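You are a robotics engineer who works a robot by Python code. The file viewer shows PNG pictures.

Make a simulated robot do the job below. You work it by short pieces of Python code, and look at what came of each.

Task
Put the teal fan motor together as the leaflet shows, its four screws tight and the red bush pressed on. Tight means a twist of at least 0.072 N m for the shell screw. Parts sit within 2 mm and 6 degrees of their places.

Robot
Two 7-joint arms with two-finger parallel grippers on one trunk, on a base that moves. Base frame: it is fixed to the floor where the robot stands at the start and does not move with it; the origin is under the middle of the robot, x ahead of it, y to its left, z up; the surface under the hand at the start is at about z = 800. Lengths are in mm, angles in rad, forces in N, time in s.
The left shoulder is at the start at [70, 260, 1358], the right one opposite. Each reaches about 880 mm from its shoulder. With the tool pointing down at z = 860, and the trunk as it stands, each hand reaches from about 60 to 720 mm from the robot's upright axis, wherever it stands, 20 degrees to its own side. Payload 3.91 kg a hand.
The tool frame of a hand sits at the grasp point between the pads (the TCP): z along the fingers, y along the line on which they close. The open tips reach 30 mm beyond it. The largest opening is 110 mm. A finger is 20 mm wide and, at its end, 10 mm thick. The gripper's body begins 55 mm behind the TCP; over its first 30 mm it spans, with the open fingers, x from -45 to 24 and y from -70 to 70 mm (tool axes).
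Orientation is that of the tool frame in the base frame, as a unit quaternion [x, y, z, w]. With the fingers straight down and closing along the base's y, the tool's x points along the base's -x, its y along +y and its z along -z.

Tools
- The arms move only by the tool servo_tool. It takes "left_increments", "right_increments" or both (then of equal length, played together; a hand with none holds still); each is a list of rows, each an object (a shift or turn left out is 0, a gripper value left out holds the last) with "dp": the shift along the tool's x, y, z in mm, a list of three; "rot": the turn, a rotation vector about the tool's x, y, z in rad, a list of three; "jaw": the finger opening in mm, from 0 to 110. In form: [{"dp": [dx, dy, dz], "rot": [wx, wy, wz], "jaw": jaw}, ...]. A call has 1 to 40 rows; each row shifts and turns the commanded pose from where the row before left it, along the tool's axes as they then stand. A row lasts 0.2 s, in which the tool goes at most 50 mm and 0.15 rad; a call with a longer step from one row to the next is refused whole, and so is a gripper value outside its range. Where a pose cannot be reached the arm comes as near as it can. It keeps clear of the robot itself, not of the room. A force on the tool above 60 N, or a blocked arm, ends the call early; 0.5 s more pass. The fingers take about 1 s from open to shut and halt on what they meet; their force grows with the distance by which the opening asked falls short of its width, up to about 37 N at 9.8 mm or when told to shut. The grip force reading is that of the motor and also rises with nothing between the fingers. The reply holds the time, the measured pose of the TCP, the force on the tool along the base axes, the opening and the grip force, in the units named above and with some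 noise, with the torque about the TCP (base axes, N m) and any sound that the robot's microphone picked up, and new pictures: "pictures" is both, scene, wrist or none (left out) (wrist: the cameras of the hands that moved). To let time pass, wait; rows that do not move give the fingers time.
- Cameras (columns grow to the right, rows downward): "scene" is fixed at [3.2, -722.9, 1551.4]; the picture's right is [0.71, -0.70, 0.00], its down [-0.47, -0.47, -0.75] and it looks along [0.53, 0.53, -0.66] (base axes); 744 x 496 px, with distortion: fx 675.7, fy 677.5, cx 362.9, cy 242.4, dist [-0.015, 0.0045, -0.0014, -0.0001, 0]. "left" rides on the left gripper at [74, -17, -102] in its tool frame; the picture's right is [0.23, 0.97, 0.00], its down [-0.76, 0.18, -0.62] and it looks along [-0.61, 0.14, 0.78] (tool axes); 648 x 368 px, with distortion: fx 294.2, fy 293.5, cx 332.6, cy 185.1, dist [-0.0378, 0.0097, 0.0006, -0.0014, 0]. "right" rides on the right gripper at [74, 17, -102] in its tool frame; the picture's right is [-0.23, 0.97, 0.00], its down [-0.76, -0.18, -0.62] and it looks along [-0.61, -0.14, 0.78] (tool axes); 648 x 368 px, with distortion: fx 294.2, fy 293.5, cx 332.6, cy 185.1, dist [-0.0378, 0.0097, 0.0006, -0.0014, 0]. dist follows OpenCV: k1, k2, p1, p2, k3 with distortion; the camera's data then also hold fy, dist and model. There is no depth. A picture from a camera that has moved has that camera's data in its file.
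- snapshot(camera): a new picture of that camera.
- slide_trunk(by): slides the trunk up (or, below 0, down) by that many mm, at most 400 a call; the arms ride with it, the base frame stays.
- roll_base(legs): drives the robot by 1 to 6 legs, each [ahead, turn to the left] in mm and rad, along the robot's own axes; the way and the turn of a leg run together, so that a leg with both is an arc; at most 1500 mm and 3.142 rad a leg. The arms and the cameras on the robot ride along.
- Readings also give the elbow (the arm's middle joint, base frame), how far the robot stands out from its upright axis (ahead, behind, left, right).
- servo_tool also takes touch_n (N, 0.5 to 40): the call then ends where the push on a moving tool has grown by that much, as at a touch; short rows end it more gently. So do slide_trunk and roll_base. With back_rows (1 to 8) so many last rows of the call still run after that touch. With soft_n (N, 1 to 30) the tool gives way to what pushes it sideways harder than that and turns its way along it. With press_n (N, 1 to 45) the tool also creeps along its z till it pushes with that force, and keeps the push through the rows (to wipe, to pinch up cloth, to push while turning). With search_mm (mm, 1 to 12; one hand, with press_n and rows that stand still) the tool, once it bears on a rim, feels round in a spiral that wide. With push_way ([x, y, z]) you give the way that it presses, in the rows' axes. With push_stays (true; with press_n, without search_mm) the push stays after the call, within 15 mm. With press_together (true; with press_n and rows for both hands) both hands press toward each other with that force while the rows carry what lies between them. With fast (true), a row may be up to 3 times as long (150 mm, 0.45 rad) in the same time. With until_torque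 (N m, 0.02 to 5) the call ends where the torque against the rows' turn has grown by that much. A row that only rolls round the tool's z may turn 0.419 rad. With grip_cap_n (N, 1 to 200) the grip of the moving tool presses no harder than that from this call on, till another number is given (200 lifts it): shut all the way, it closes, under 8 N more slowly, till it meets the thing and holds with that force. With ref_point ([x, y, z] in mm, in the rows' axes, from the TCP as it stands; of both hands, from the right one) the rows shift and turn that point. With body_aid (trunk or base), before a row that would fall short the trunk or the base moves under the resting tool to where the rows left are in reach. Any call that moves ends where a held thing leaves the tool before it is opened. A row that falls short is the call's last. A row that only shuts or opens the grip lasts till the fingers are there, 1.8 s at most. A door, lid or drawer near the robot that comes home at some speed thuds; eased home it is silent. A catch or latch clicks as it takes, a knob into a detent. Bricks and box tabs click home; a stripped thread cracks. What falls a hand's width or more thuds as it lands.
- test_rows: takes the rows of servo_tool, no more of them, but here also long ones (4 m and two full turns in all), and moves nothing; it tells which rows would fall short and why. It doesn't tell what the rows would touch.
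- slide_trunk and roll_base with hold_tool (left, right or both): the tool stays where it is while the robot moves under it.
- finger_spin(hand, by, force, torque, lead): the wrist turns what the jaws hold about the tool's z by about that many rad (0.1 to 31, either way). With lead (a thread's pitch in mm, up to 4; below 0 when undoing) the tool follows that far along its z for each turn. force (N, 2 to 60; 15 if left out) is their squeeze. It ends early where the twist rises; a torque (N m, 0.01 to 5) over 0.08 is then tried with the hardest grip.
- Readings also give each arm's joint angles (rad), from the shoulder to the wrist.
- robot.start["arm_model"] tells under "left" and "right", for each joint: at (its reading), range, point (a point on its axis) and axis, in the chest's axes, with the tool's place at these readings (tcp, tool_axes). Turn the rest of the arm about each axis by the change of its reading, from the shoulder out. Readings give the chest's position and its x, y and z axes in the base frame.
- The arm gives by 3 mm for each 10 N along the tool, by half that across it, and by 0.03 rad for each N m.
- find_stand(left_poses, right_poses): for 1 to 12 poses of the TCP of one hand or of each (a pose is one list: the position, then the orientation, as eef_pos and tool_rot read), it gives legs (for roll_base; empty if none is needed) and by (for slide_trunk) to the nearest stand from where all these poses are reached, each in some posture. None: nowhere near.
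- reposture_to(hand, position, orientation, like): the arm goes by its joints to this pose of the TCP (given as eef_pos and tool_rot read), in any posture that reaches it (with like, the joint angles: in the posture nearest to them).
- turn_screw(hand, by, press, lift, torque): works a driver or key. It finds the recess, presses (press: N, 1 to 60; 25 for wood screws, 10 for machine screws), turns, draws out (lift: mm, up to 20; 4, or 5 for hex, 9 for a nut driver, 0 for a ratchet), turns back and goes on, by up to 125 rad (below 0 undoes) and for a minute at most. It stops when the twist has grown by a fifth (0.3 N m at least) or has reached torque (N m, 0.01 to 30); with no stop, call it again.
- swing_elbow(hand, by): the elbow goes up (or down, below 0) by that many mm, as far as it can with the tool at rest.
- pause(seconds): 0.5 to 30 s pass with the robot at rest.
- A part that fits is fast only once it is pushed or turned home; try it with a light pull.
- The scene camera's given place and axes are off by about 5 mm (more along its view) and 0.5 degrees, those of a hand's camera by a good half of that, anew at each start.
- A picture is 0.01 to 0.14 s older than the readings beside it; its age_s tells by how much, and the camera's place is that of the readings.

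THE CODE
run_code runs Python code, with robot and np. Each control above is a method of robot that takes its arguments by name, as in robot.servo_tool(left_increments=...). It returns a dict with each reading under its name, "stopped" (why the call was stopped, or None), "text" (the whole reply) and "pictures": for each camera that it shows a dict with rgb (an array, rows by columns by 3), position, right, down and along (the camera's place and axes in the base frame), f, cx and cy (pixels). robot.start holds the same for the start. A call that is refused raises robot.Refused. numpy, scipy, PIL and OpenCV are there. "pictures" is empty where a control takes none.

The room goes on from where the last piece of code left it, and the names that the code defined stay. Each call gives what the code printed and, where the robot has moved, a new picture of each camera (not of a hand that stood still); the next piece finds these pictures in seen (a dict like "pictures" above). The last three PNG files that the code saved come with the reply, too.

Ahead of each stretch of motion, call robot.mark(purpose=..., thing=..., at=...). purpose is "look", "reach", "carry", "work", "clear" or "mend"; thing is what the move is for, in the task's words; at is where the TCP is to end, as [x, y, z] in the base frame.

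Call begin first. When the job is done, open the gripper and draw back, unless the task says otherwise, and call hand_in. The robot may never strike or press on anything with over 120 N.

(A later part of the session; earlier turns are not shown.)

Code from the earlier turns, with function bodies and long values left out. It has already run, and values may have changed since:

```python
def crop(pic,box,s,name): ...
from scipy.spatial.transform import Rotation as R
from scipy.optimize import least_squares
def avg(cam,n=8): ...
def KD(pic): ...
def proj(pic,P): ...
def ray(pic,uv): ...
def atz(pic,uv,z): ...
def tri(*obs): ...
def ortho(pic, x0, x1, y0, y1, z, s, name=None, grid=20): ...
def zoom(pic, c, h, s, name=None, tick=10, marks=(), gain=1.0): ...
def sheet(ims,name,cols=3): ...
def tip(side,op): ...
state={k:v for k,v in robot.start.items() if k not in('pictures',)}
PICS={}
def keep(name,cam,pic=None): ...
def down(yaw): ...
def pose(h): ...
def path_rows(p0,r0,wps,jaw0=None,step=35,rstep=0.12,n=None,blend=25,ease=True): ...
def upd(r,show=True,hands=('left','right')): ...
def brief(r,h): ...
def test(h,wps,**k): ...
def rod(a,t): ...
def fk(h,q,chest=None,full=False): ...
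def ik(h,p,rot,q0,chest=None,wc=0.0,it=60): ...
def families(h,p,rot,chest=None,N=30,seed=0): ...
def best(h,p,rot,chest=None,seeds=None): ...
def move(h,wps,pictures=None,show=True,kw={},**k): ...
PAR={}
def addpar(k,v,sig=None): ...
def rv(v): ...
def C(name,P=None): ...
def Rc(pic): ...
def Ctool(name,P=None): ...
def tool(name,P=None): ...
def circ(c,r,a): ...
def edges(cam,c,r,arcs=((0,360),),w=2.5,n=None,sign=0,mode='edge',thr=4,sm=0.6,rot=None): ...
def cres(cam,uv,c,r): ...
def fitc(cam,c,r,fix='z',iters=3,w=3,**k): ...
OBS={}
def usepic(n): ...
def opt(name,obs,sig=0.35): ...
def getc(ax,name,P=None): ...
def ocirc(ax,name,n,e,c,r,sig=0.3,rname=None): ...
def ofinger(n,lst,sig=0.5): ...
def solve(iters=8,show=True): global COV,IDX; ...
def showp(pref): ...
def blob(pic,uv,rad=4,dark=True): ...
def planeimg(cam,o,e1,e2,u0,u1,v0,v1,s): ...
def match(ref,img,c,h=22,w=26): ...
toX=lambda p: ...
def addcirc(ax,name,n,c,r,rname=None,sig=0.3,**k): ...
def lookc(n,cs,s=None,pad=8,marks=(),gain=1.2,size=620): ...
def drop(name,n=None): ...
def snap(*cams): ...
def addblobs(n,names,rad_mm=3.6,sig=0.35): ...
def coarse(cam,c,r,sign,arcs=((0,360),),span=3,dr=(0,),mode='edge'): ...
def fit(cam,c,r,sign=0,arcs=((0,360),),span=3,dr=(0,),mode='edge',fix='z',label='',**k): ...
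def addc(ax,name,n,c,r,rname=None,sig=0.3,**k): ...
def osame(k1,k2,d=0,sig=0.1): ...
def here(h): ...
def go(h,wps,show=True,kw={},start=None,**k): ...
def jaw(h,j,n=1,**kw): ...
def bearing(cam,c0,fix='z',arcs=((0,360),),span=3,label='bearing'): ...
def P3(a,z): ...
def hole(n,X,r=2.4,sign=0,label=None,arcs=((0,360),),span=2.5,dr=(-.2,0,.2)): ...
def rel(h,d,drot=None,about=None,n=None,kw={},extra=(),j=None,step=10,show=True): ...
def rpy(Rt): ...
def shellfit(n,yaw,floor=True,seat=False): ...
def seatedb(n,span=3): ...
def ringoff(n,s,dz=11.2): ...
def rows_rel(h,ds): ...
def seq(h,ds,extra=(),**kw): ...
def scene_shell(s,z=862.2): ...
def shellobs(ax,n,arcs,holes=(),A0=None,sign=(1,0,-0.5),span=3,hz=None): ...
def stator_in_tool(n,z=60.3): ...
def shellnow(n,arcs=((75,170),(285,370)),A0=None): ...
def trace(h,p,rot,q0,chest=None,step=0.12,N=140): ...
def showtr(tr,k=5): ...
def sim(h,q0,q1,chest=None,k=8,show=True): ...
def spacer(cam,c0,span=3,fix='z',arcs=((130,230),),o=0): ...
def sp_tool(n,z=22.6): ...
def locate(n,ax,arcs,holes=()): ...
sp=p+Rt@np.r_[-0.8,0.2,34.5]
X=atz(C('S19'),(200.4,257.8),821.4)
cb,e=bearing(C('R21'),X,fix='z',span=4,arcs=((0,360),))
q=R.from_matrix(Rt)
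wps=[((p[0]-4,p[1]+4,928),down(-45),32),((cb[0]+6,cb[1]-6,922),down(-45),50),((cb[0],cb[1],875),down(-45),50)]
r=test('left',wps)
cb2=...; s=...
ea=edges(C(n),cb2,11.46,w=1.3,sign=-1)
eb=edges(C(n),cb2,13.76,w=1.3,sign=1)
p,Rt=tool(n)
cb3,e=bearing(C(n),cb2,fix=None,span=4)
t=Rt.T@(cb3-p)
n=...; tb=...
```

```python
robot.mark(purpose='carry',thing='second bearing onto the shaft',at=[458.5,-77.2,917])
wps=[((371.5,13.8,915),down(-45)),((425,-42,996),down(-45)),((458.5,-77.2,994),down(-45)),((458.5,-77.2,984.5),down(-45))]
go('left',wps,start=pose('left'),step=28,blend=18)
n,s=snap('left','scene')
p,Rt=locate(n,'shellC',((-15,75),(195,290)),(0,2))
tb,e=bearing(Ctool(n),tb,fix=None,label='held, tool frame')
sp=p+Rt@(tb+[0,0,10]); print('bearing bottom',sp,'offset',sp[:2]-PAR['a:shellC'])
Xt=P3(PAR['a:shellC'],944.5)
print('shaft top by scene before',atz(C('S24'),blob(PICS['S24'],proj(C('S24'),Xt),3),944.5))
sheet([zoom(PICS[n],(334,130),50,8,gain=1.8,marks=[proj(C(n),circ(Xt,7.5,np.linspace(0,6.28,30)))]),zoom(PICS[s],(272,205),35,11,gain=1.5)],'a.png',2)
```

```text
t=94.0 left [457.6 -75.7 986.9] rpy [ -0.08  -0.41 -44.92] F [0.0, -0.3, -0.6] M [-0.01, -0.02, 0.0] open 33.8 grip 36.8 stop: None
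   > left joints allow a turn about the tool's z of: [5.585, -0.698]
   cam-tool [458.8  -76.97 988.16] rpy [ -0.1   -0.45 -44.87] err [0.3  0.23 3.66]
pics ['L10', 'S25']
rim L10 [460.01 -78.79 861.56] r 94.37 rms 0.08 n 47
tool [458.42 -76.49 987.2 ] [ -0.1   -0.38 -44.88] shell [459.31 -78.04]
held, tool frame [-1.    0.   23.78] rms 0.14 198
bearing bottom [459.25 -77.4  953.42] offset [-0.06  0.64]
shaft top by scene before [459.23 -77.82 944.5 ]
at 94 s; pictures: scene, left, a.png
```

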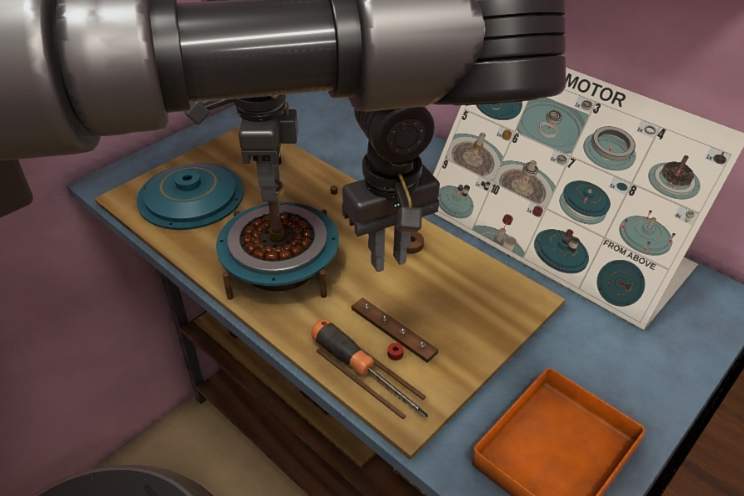

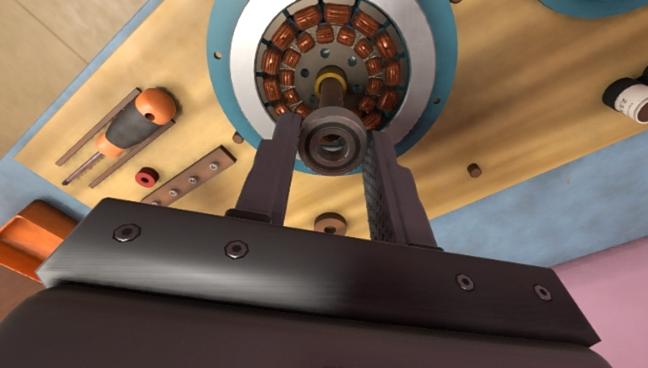

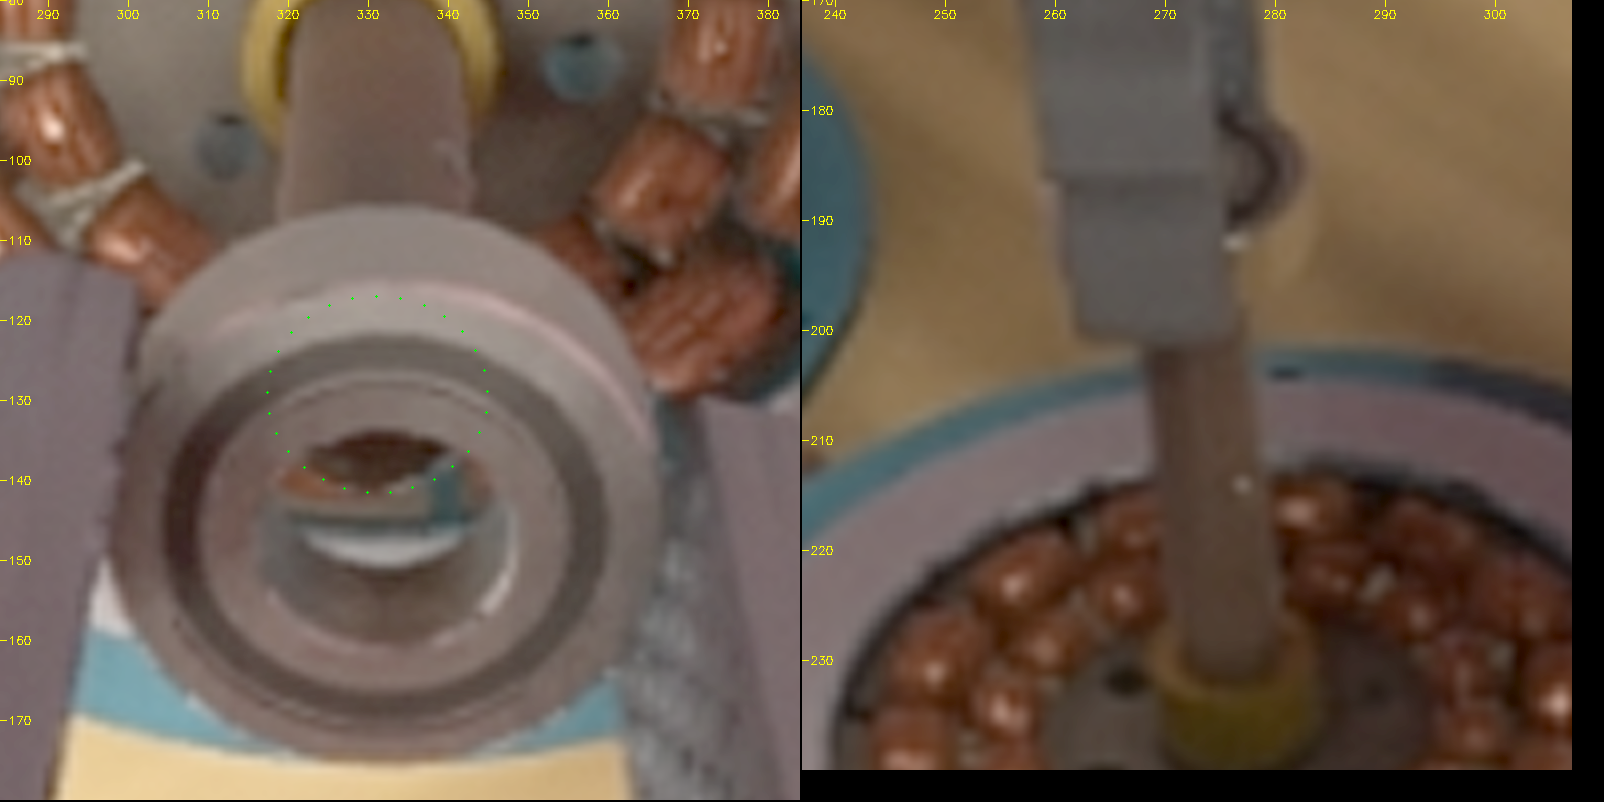

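```python
q=pose('left')[1]
rows=rows_rel('left',[(0.25,-0.6,-3)]+[(0,0,-2.2)]*6+[(0,0,-5)]*10+[(0,0,-2.5)]*5)
rows[0]['rot']=q.inv().apply(np.radians([0.1,0.3,0])).tolist()
q2=q*R.from_rotvec(rows[0]['rot'])
for r_ in rows[1:]: r_['dp']=q2.inv().apply(q.apply(r_['dp'])).tolist()
r=robot.servo_tool(left_increments=rows,touch_n=5); brief(r,'left')
n,s=snap('left','scene')
p,Rt=locate(n,'shellC',((-15,60),(215,290)))
sp=p+Rt@(tb+[0,0,10]); print('bearing bottom',sp,'offset',sp[:2]-PAR['a:shellC'])
sheet([zoom(PICS[n],(334,140),60,7,gain=1.8),zoom(PICS[s],(274,225),35,12,gain=1.5)],'a.png',2)
```

```text
t=95.5 left [458.7 -78.  979.7] rpy [ -0.15   0.06 -44.77] F [-0.5, -0.1, 0.1] M [0.02, -0.03, 0.01] open 33.8 grip 37.0 stop: stopped in row 5 (left hand): the force on the tool changed by as much as was asked; the commanded pose now lies on the row's line, as far along as the tool got
   > left joints allow a turn about the tool's z of: [5.585, -0.698]
   > stopped in row 5 (left hand): the force on the tool changed by as much as was asked; the commanded pose now lies on the row's line, as far along as the tool got
pics ['L11', 'S26']
rim L11 [460.08 -77.58 861.72] r 93.93 rms 0.07 n 39
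tool [458.88 -77.52 979.26] [ -0.08   0.18 -44.86] shell [459.32 -78.06]
bearing bottom [459.49 -78.19 945.48] offset [ 0.16 -0.13]
at 95 s; pictures: scene, left, a.png
```

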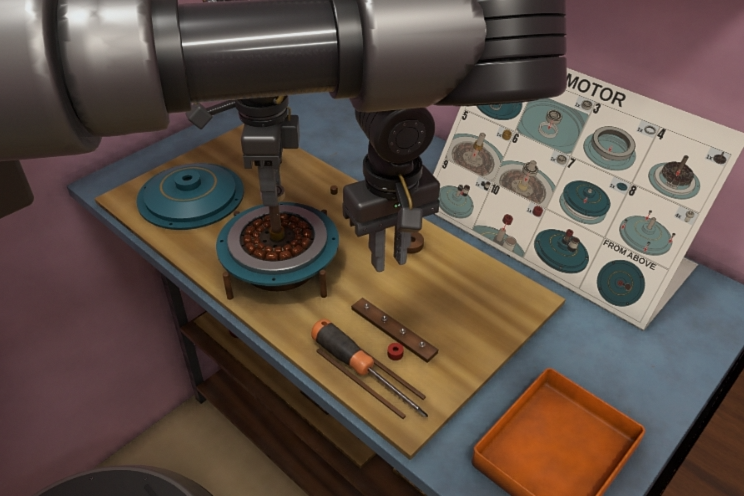

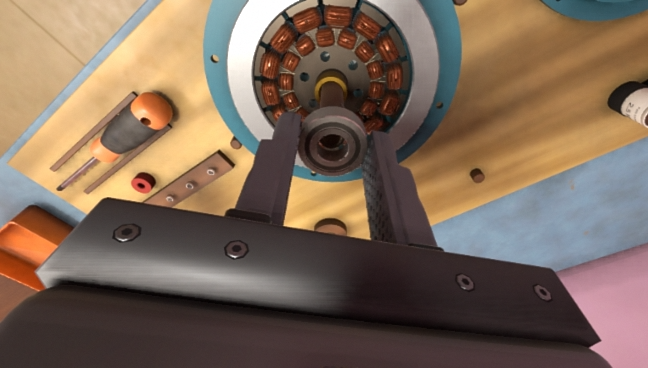

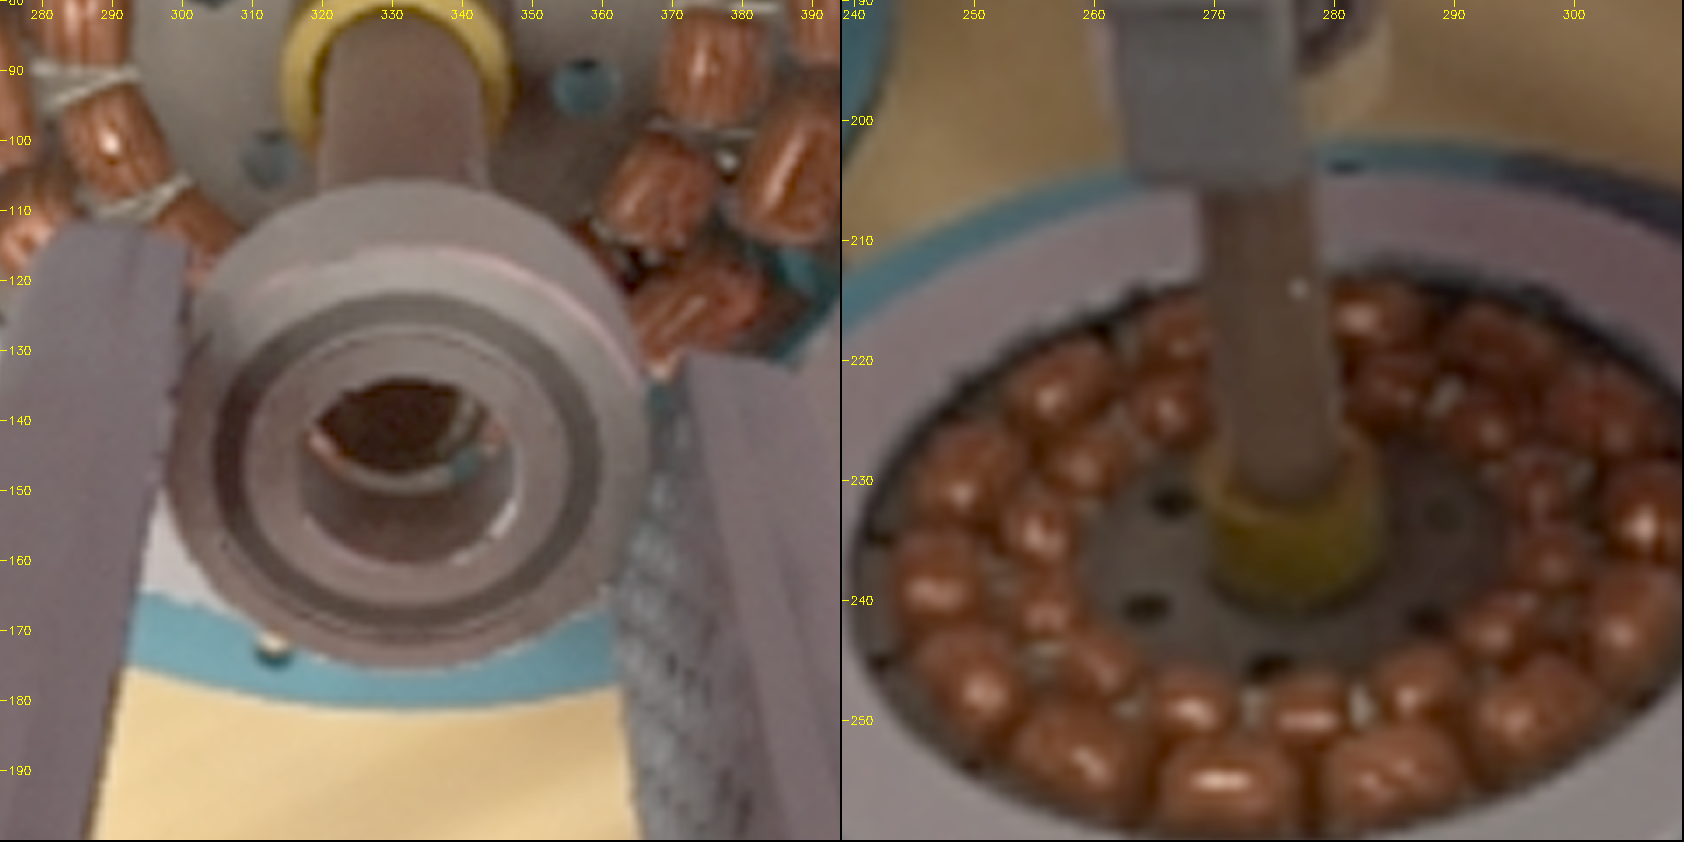

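```python
r=robot.servo_tool(left_increments=[{}]*5,press_n=8,search_mm=2); brief(r,'left')
n,s=snap('left','scene')
p,Rt=tool(n); print(p,rpy(Rt))
tb,e=bearing(Ctool(n),tb,fix=None,label='held, tool frame',arcs=((-100,100),))
sp=p+Rt@(tb+[0,0,10]); print('bearing bottom',sp,'offset',sp[:2]-PAR['a:shellC'])
sheet([zoom(PICS[n],(334,140),60,7,gain=1.8),zoom(PICS[s],(274,225),35,12,gain=1.5)],'a.png',2)
```

```text
t=117.4 left [458.3 -78.3 917.8] rpy [ -0.04   0.11 -45.54] F [0.1, 2.6, 9.2] M [0.08, -0.02, 0.06] open 33.8 grip 37.2 stop: None
   > left joints allow a turn about the tool's z of: [5.585, -0.873]
   > the left tool went since the first touch: [0.1, -0.5, -0.2]
pics ['L12', 'S27']
[457.64 -77.55 917.87] [ -0.15   0.08 -45.63]
held, tool frame [-1.05 -0.01 23.65] rms 0.16 110
bearing bottom [458.27 -78.34 884.22] offset [-1.05 -0.28]
at 117 s; pictures: scene, left, a.png
```

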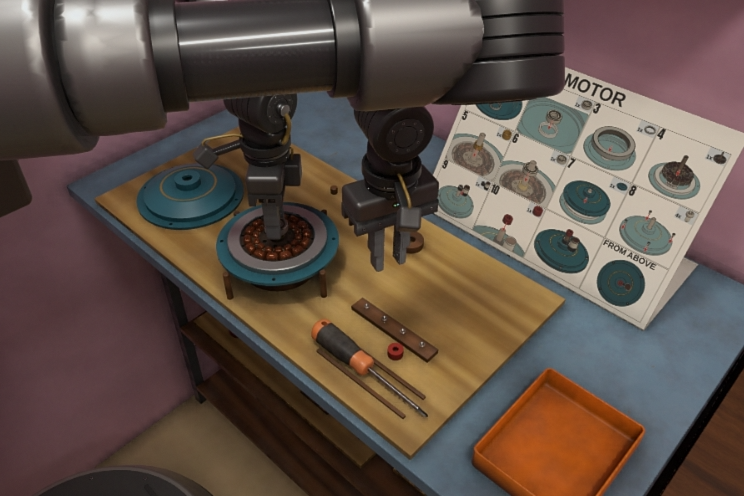

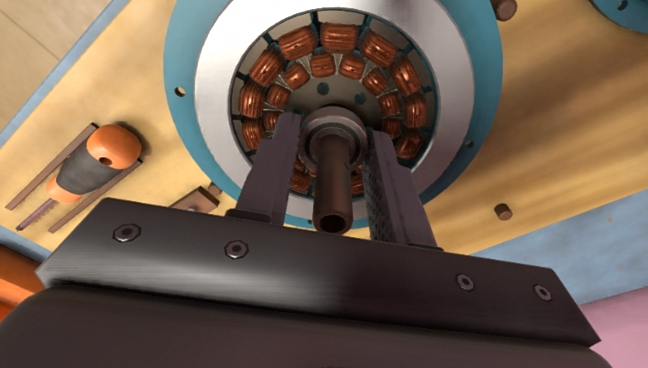

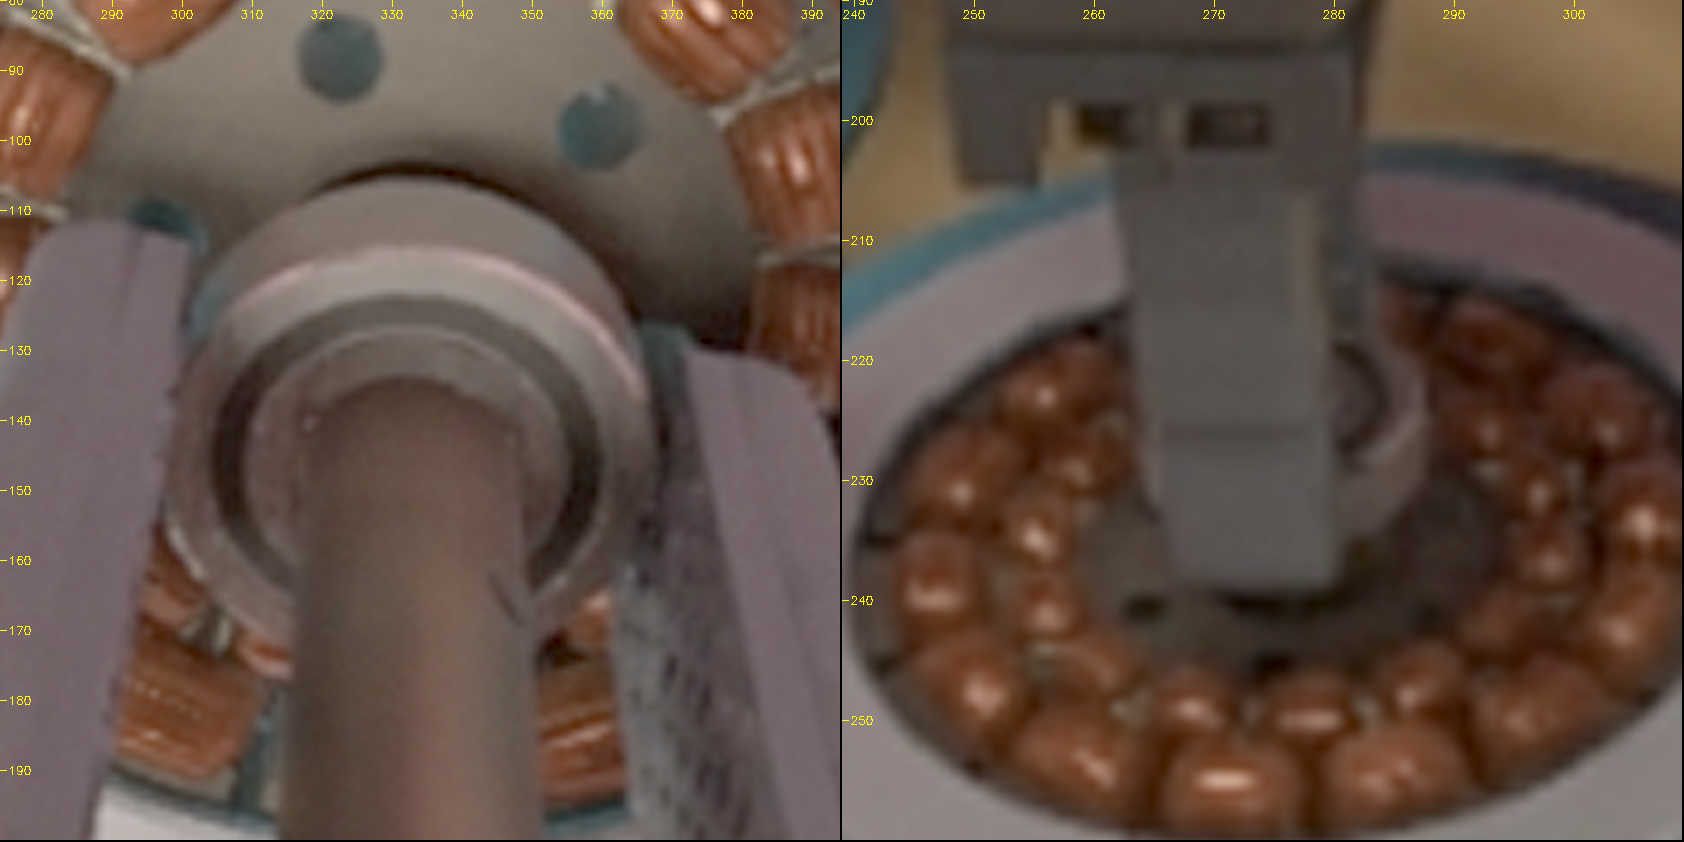

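```python
solve(show=False)
cs=C('S19')
ch=[blob(PICS['S19'],u,2.6) for u in[(236,199),(170.3,223.5),(144.5,187)]]
X=atz(cs,ch,814); print(X)
cc=least_squares(lambda x:np.linalg.norm(X[:,:2]-x,axis=1)-85.9,[452,172]).x; print(cc,np.degrees(np.arctan2(X[:,1]-cc[1],X[:,0]-cc[0])))
ms={}
ms['S19']=[addc('cov','covout','S19',P3(cc,814),93.7,sign=(1,0,-0.5),arcs=((95,135),(-45,-15)),span=2,fix='zr',rname='rimout')]
drop('covout','S19')
ms['S19'].append(addc('cov','gold','S19',P3(cc,840),47,sign=(1,0.3,-1),mode='ridge',span=6,dr=(-2,-1,0,1,2),thr=1))
c_,r_,e=fit(cs,P3(cc,855),21,sign=-1,arcs=((170,290),),span=5,dr=(-1,0,1),label='hub near edge',thr=2); ms['S19'].append(e)
hb=blob(PICS['S19'],(186.9,177.3),6); print('hub hole',hb,[(z,atz(cs,hb,z)[:2]) for z in(852,856,860)])
sheet([zoom(PICS['S19'],(190,196),(60,45),8,marks=ms['S19'],gain=1.3),zoom(PICS['L7'],(560,110),(90,112),3.6,gain=1.3),zoom(PICS['R21'],(535,155),(100,55),5,gain=1.3)],'a.png',2)
def lean(yaw,az,t):
    # wrist displaced toward azimuth az by angle t
    a=np.radians(az); return R.from_rotvec(np.radians(t)*np.array([-np.sin(a),np.cos(a),0]))*down(yaw)
for az,t in[(0,0),(-90,15),(-45,15),(0,15),(-45,25),(0,25),(-90,25)]:
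    b=best('left',(452,172,876),lean(az-0.01 if az else 0,az,t),None,[[1.3,.3,-1.95,1.4,-1.12,-.3,2.0]]); b2=best('left',(459,-78,1015),lean(-90 if False else az-0.01,az,t),None,[[1.6,-.23,-1.94,1.43,-1.2,.1,2.3]])
    print(az,t,None if b is None else (b[0],b[2].round()),'| shaft',None if b2 is None else (b2[0],round(b2[1],2)))
```

```text
[[507.31 101.89 814.  ]
 [388.55 126.91 814.  ]
 [411.35 246.97 814.  ]]
[459.85 174.78] [ -56.93 -146.13  123.9 ]
covout S19 [461.04 174.81 814.  ] r 93.70 rms 0.11 n 22
gold S19 [457.6  169.15 840.  ] r 47.16 rms 0.07 n 92
hub near edge [455.48 165.29 855.  ] r 20.91 rms 0.07 n 14
hub hole [186.93 177.54] [(852, array([457.65, 168.68])), (856, array([455.05, 163.54])), (860, array([452.46, 158.41]))]
0 0 (array([ 1.26,  0.4 , -1.88,  1.68, -1.17, -0.33,  2.82]), array([ 409.,  383., 1235.])) | shaft None
-90 15 (array([ 1.41,  0.13, -2.2 ,  1.6 , -1.19, -0.2 ,  1.51]), array([ 440.,  288., 1276.])) | shaft None
-45 15 (array([ 1.4 ,  0.18, -2.15,  1.48, -1.18,  0.02,  2.11]), array([ 437.,  302., 1271.])) | shaft None
0 15 (array([ 1.32,  0.31, -1.97,  1.45, -1.18,  0.06,  2.72]), array([ 423.,  351., 1250.])) | shaft (array([ 1.58, -0.28, -1.94,  1.13, -1.27,  0.43,  3.  ]), np.float64(0.0))
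-45 25 (array([ 1.41,  0.03, -2.27,  1.29, -1.24,  0.24,  2.06]), array([ 439.,  249., 1272.])) | shaft None
0 25 (array([ 1.34,  0.22, -2.07,  1.26, -1.2 ,  0.33,  2.62]), array([ 431.,  319., 1253.])) | shaft (array([ 1.59, -0.37, -2.12,  0.92, -1.24,  0.77,  2.87]), np.float64(0.03))
-90 25 (array([ 1.42, -0.02, -2.31,  1.5 , -1.27, -0.1 ,  1.59]), array([ 439.,  229., 1278.])) | shaft None
at 117 s; pictures: none, as the robot has not moved
```

View /workdir/runs/start0/a.png

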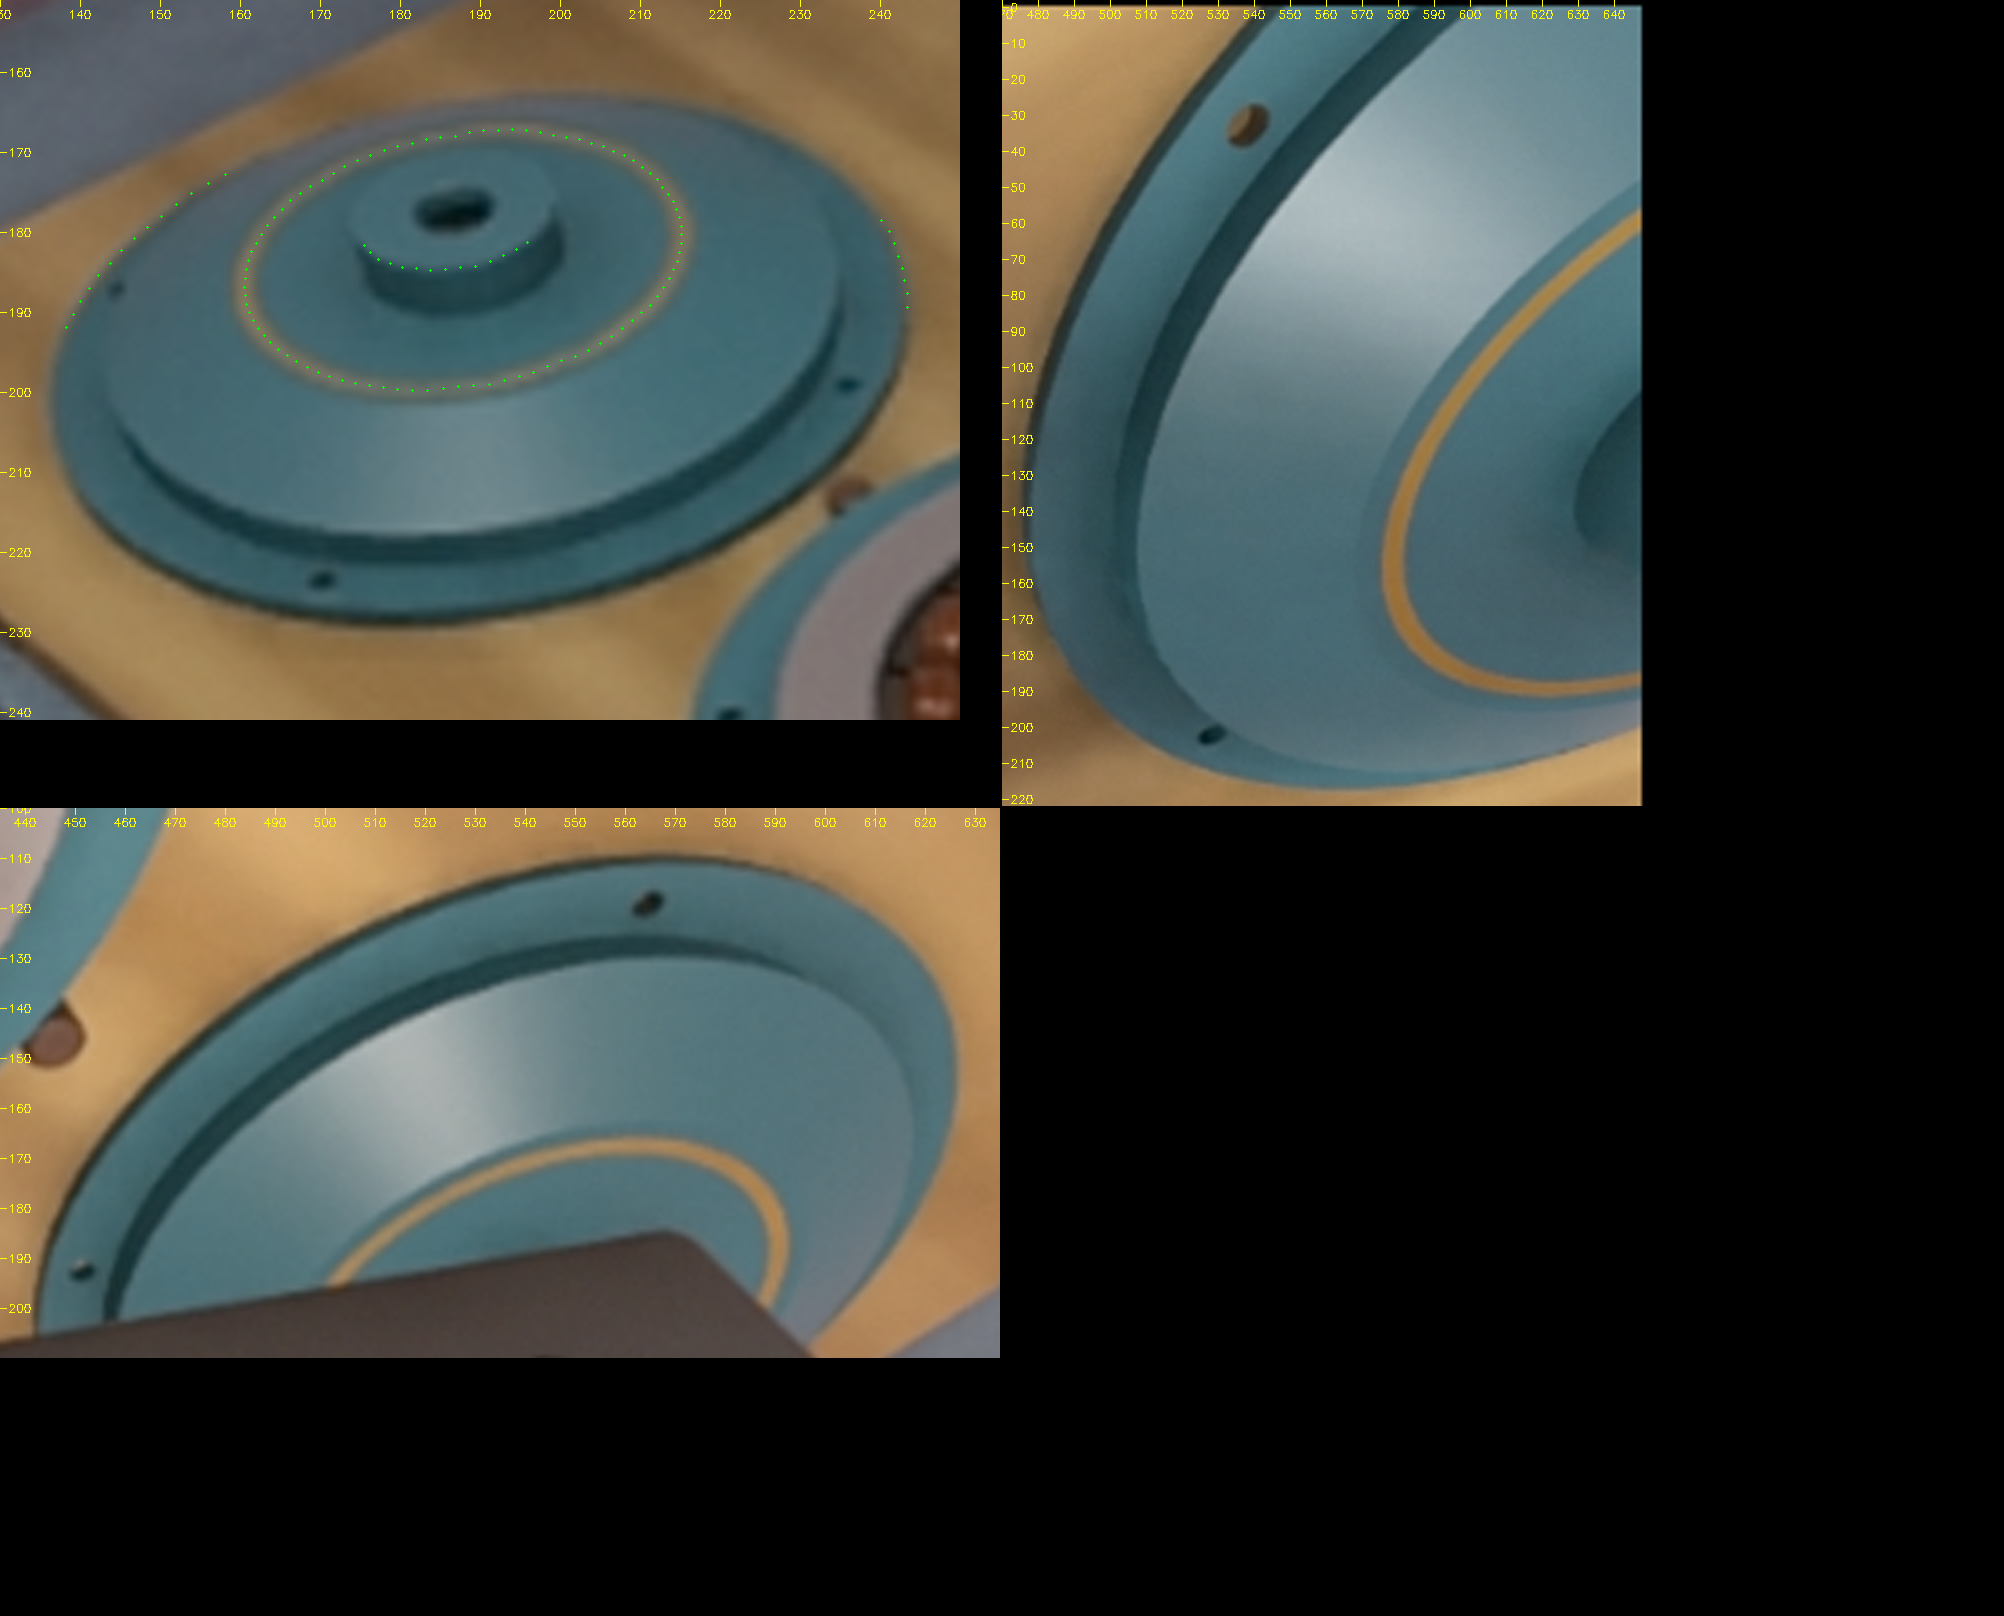

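```python
def covobs(ax,n,holes,zk,A0,y0):
    cam=C(n); addpar('a:'+ax,A0); addpar('y:'+ax,[y0]); ms=[]
    for i in holes:
        a=PAR['y:'+ax][0]-i*np.pi/2; X=P3(PAR['a:'+ax]+PAR['r:bolt'][0]*np.array([np.cos(a),np.sin(a)]),PAR[zk][0])
        if cam['cam']=='scene': uv=blob(PICS[n],proj(cam,X),2.8); sg=0.25
        else:
            c,r,e=fit(cam,X,2.7,sign=0,span=3,thr=2,label='hole %d %s'%(i,n),dr=(-.3,0,.3)); uv=proj(cam,c); ms.append(e); sg=0.4
        def f(P,i=i,uv=uv,sg=sg):
            a=P['y:'+ax][0]-i*np.pi/2; return (proj(C(n,P),np.r_[P['a:'+ax]+P['r:bolt'][0]*np.array([np.cos(a),np.sin(a)]),P[zk]])-uv)/sg
        OBS[ax+'hole%d'%i,n]=(f,usepic(n)+['a:'+ax,'y:'+ax,'r:bolt',zk])
    return ms
PAR['a:cov'][:]=(460.3,174.8); PAR['z:gold'][:]=836; addpar('z:covfl',[814])
covobs('cov','S19',(1,2),'z:covfl',None,np.radians(33.5))
m1=covobs('cov','L7',(2,),'z:covfl',None,0); m2=covobs('cov','R21',(1,2),'z:covfl',None,0)
A=PAR['a:cov']
m1.append(addc('cov','gold','L7',P3(A,836),47.4,sign=(1,0.3,-1),mode='ridge',span=3,arcs=((-160,-10),),thr=1,sm=1.5))
m2.append(addc('cov','gold','R21',P3(A,836),47.4,sign=(1,0.3,-1),mode='ridge',span=3,arcs=((130,250),),thr=1,sm=1))
m1.append(addc('cov','wall','L7',P3(A,822),78.5,sign=-1,span=3,arcs=((-160,-90),),dr=(-1,0,1)))
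m2.append(addc('cov','wall','R21',P3(A,822),78.5,sign=-1,span=3,arcs=((-160,-60),),dr=(-1,0,1)))
m3=[addc('cov','wall','S19',P3(A,822),78.5,sign=-1,span=2,arcs=((-170,-60),),dr=(-1,0,1)),addc('cov','hub','S19',P3(A,847.5),21,sign=-1,arcs=((170,290),),span=2,thr=2,fix='zr')]
OBS['hubhole','S19']=(lambda P:(proj(C('S19',P),np.r_[P['a:cov'],P['z:hub']])-hb)/0.3,['c:scene','a:cov','z:hub'])
solve(); showp(('a:cov','z:cov','z:gold','r:gold','z:wall','r:wall','z:hub','r:hub','x:cornerL')); print('cover yaw',np.degrees(PAR['y:cov']),'shell yaw',np.degrees(PAR['y:shellC']))
for dz in(13.3,-76.7,-166.7,103.3):
    Rr=R.from_euler('z',dz,degrees=True)*lean(-90,-90,18); s_=''
    for z in(1015,915):
        b=best('left',np.array([459,-78,z-30])-30*Rr.apply([0,0,1]),Rr,None,[[1.6,-.23,-1.94,1.43,-1.2,.1,1.0]]); s_+=' | '+('none' if b is None else '%s m %.2f el %s'%(b[0],b[1],b[2].round()))
    print(dz,s_)
```

```text
hole 2 L7 [388.77 125.82 814.  ] r 2.78 rms 0.07 n 24
hole 1 R21 [507.27 101.82 814.  ] r 2.29 rms 0.15 n 24
hole 2 R21 [386.83 125.78 814.  ] r 2.48 rms 0.11 n 24
gold L7 [462.11 174.63 836.  ] r 48.38 rms 0.05 n 48
gold R21 [459.08 174.2  836.  ] r 47.85 rms 0.04 n 40
wall L7 [462.17 174.63 822.  ] r 81.26 rms 0.09 n 24
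wall R21 [459.25 174.58 822.  ] r 80.72 rms 0.07 n 34
wall S19 [460.66 175.09 822.  ] r 80.31 rms 0.08 n 37
hub S19 [460.21 174.75 847.5 ] r 21.00 rms 0.08 n 14
cost 267.6 it 2
large: []
x:cornerL [691.52 299.2  810.73] +- [0.96 0.85 1.09]
a:cov [458.79 171.42] +- [0.5  0.67]
z:gold [838.32] +- [0.82]
r:gold [47.37] +- [0.13]
z:covfl [816.34] +- [0.92]
z:wall [824.65] +- [0.87]
r:wall [79.59] +- [0.3]
z:hub [850.19] +- [0.95]
r:hub [21.13] +- [0.52]
cover yaw [33.62] shell yaw [46.74]
13.3  | none | none
-76.7  | [ 1.69 -0.36 -2.04  1.57 -1.23 -0.15  0.6 ] m 0.04 el [ 412.  101. 1380.] | [ 1.35 -0.33 -2.01  1.33 -1.28 -0.41  0.38] m 0.07 el [ 406.  111. 1265.]
-166.7  | [ 1.54  0.01 -1.85  1.69 -1.   -0.16 -1.27] m 0.41 el [ 447.  235. 1333.] | [ 1.26  0.02 -1.8   1.49 -0.98 -0.32 -1.54] m 0.42 el [ 427.  237. 1231.]
103.3  | none | [ 1.3  -0.32 -1.89  0.75 -1.3   0.3   2.9 ] m 0.08 el [ 403.  115. 1250.]
at 117 s; pictures: none, as the robot has not moved
```

```python
Ac=PAR['a:cov'].copy()
def tcp_of(tip,Rr): return np.array(tip,float)-30*Rr.apply([0,0,1])
for az,t in[(-100,18),(-110,20),(-120,20),(-120,23),(-130,25)]:
    R1_=lean(az,az,t); s_=''
    for z in(843,985):
        b=best('left',tcp_of(P3(Ac,z),R1_),R1_,None,[[1.4,.1,-2.2,1.6,-1.2,-.2,1.3]]); s_+=' el %s m %.2f'%(b[2].round(),b[1])
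    Rr=R.from_euler('z',-76.9,degrees=True)*R1_
    for z in(990,890):
        b=best('left',tcp_of([459,-78,z],Rr),Rr,None,[[1.6,-.23,-1.94,1.43,-1.2,.1,0.5]]); s_+=' | '+('none' if b is None else 'm %.2f el %s'%(b[1],b[2].round()))
    print(az,t,s_)
```

```text
-100 18  el [ 440.  263. 1272.] m 0.25 el [ 443.  261. 1418.] m 0.29 | m 0.08 el [ 418.  116. 1383.] | m 0.11 el [ 413.  127. 1267.]
-110 20  el [ 439.  255. 1271.] m 0.24 el [ 442.  250. 1420.] m 0.28 | m 0.12 el [ 424.  130. 1379.] | m 0.16 el [ 418.  145. 1259.]
-120 20  el [ 439.  264. 1269.] m 0.24 el [ 442.  254. 1420.] m 0.28 | m 0.18 el [ 431.  150. 1373.] | m 0.22 el [ 422.  166. 1251.]
-120 23  el [ 439.  245. 1269.] m 0.21 el [ 441.  234. 1420.] m 0.26 | m 0.17 el [ 430.  147. 1371.] | m 0.23 el [ 421.  169. 1244.]
-130 25  el [ 438.  244. 1265.] m 0.20 el [ 441.  227. 1420.] m 0.25 | m 0.24 el [ 438.  173. 1359.] | m 0.32 el [ 421.  201. 1224.]
at 117 s; pictures: none, as the robot has not moved
```

```python
robot.mark(purpose='clear',thing='second bearing',at=[440,-60,975])
r=robot.servo_tool(left_increments=[{'dp':[0,0,-2],'jaw':44},{'jaw':44}]); brief(r,'left')
RC=lean(-115,-115,20); hov=tcp_of(P3(Ac,880),RC)
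p,q=pose('left')
wps=[((p[0]-3,p[1]+3,940),down(-45),44),((438,-55,978),down(-52),50),((452,55,965),lean(-100,-110,17),60),(hov+[0,-8,22],RC,60),(hov,RC,60)]
robot.mark(purpose='reach',thing='upper shell, by its hub',at=hov.tolist())
r=test('left',wps)
if 'fall short' not in r['text']:
    go('left',wps,start=(p,q),step=30,blend=20)
    print(state['left_joint angles'],state['left_elbow'],state['stands out'])
    n,s=snap('left','scene')
```

```text
t=118.1 left [457.3 -79.4 917.1] rpy [ -0.15   0.06 -45.18] F [0.1, -0.1, 0.2] M [0.01, -0.02, -0.02] open 43.6 grip 0.0 stop: None
   > left joints allow a turn about the tool's z of: [5.585, -0.873]
16 every row is in reach
t=121.7 left [454.6 163.5 906.2] rpy [   0.03   19.78 -115.03] F [-0.4, 0.1, 0.5] M [-0.05, 0.01, -0.04] open 59.5 grip 0.1 stop: None
   > left joints allow a turn about the tool's z of: [4.363, -1.745]
   cam-tool [454.47 161.94 906.69] rpy [   0.19   19.72 -114.99] err [ 0.01 -0.18 -1.5 ]
[1.529, 0.038, -2.311, 1.756, -1.18, -0.272, 1.307] [448.2, 250.4, 1312.5] [549.0, 284.0, 332.0, 547.0]
pics ['L13', 'S28']
at 122 s; pictures: scene, left
```

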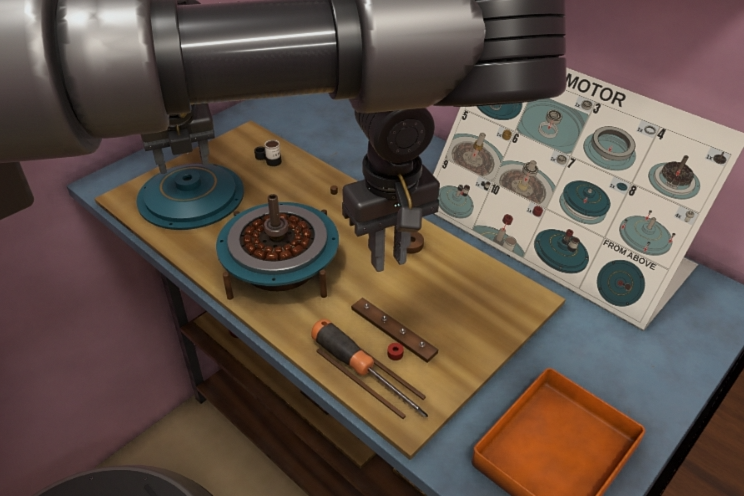

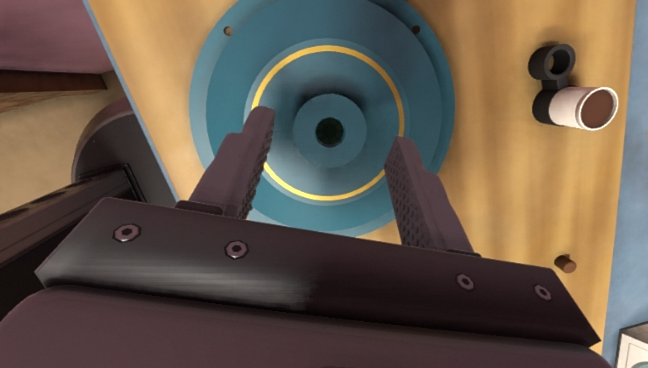

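```python
A=PAR['a:cov']; ms=[]
ms.append(addc('cov','gold',n,P3(A,838.3),47.4,sign=(1,0.3,-1),mode='ridge',span=3,arcs=((-10,140),(215,290)),thr=1,sm=1.2))
ms.append(addc('cov','hub',n,P3(A,850),21,sign=0,span=3,thr=1.5))
ms.append(addc('cov','hubhole',n,P3(A,850),8.2,sign=1,span=3,dr=(-.5,0,.5)))
osame('z:hub','z:hubhole')
ms.append(addc('cov','covfl',n,P3(A,816),93.7,rname='rimout',sign=(1,0,-0.5),arcs=((-60,30),(120,205)),span=3))
ms+=covobs('cov',n,(0,3),'z:covfl',None,0)
addc('cap','captop',n,np.r_[PAR['a:cap'],PAR['z:captop']],12.9,sign=1,mode='ridge',span=3,thr=2,fix='zr')
solve(); showp(('a:cov','z:cov','z:gold','r:gold','z:wall','r:wall','z:hub','r:hub','r:rimout','r:bolt','p:'+n)); print('cover yaw',np.degrees(PAR['y:cov']),'shell yaw',np.degrees(PAR['y:shellC']))
p,Rt=tool(n); print(p,'tip',p+Rt@[0,0,30])
sheet([zoom(PICS[n],(323,118),(150,120),5,gain=1.4,marks=ms,tick=20)],'a.png',1)
print('shell now'); shellobs('shellD',s,((-50,15),(70,130)),(1,2,3),A0=np.array([459.2,-78.3]),sign=0); solve(show=False); print(PAR['a:shellD'],np.degrees(PAR['y:shellD']))
Xt=P3(PAR['a:shellD'],945); print('shaft top',atz(C(s),blob(PICS[s],proj(C(s),Xt),3),945))
```

```text
gold L13 [459.35 170.12 838.3 ] r 47.42 rms 0.10 n 75
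hub L13 [459.34 170.4  850.  ] r 22.07 rms 0.16 n 72
hubhole L13 [459.13 169.8  850.  ] r 8.90 rms 0.23 n 50
covfl L13 [459.38 170.24 816.  ] r 94.12 rms 0.09 n 45
hole 0 L13 [530.9  217.95 816.34] r 2.76 rms 0.14 n 23
hole 3 L13 [411.7  241.91 816.34] r 2.79 rms 0.10 n 24
captop L13 [631.2  146.3  851.75] r 12.90 rms 0.16 n 81
cost 300.6 it 2
large: []
r:rimout [93.86] +- [0.13]
r:bolt [85.96] +- [0.13]
a:cov [458.79 171.28] +- [0.4  0.39]
z:gold [838.23] +- [0.76]
r:gold [47.34] +- [0.08]
z:covfl [816.16] +- [0.78]
z:wall [824.57] +- [0.81]
r:wall [79.55] +- [0.24]
z:hub [851.01] +- [0.78]
r:hub [22.16] +- [0.06]
p:L13 [-0.14  0.88 -0.42  0.01  0.06  0.  ] +- [0.5  0.52 0.4  0.07 0.06 0.07]
z:hubhole [851.05] +- [0.78]
r:hubhole [8.86] +- [0.06]
cover yaw [33.61] shell yaw [46.72]
[454.14 163.02 906.21] tip [458.47 172.16 877.97]
shell now
rim S28 [459.49 -78.09 861.71] r 93.82 rms 0.14 n 41
[459.31 -78.06] [46.79]
shaft top [459.13 -77.96 945.  ]
at 122 s; pictures: a.png
```

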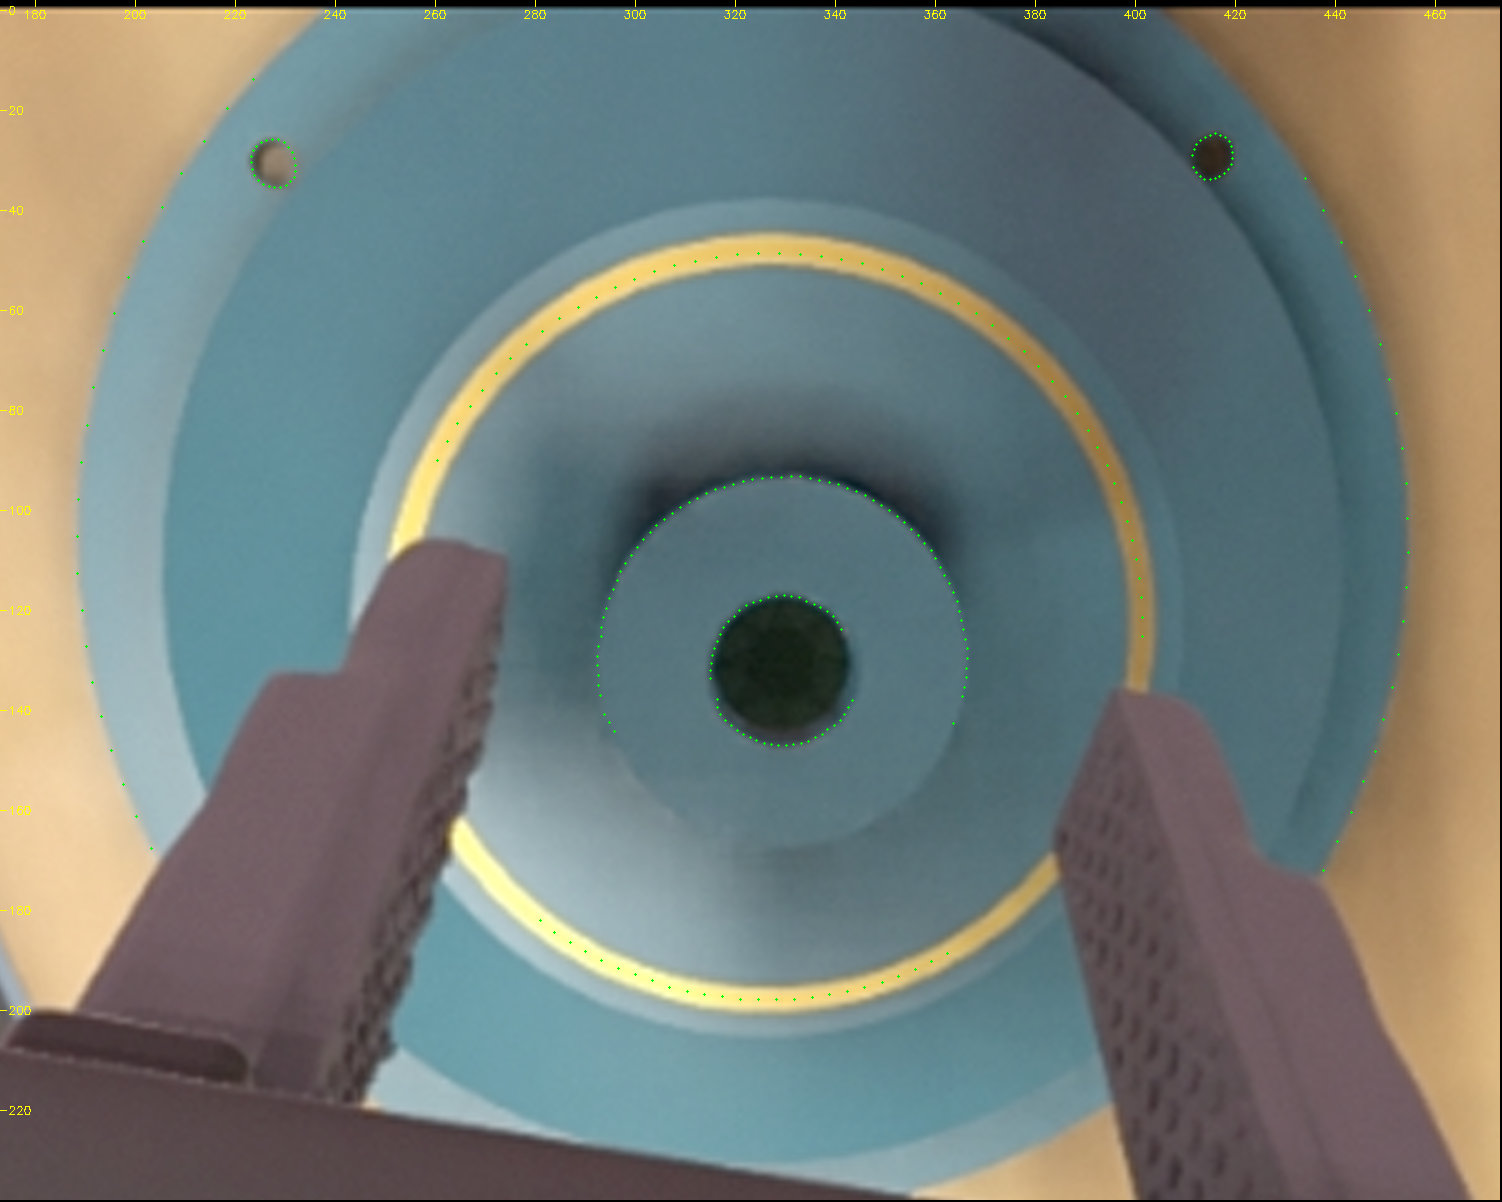

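```python
A=PAR['a:cov']; tip=P3(A+1.5*np.array([np.cos(np.radians(65)),np.sin(np.radians(65))]),844)
d=tip-(p+Rt@[0,0,30]); print(d)
robot.mark(purpose='reach',thing='upper shell, by its hub',at=(p+d).tolist())
rel('left',d,n=5,j=56,kw=dict(touch_n=6))
n=snap('left')
addc('cov','gold',n,P3(A,838.3),47.4,sign=(1,0.3,-1),mode='ridge',span=3,arcs=((10,125),),thr=1,sm=1.5)
addc('cov','hubhole',n,P3(A,851),8.86,sign=1,span=3,dr=(-.5,0,.5))
addc('cov','covfl',n,P3(A,816),93.7,rname='rimout',sign=(1,0,-0.5),arcs=((-60,20),(130,205)),span=3)
solve(show=False); p,Rt=tool(n); print(p,'tip',p+Rt@[0,0,30],PAR['a:cov'],state['left_elbow'],state['stands out'])
```

```text
[  0.95   0.49 -33.97]
t=123.6 left [455.  162.8 874.4] rpy [   0.03   19.78 -115.03] F [-0.1, -0.2, -0.3] M [0.0, 0.0, 0.01] open 55.6 grip 0.1 stop: None
   > left joints allow a turn about the tool's z of: [4.363, -1.745]
   moved [  0.4  -0.7 -31.8]
pics ['L14']
gold L14 [458.9  171.43 838.3 ] r 47.17 rms 0.04 n 39
hubhole L14 [458.74 172.87 851.  ] r 8.01 rms 0.18 n 68
covfl L14 [458.87 171.77 816.  ] r 93.57 rms 0.10 n 43
[455.3  162.17 874.11] tip [459.64 171.35 845.89] [458.77 171.42] [440.1, 254.4, 1279.0] [549.0, 284.0, 333.0, 547.0]
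at 124 s; pictures: scene, left
```

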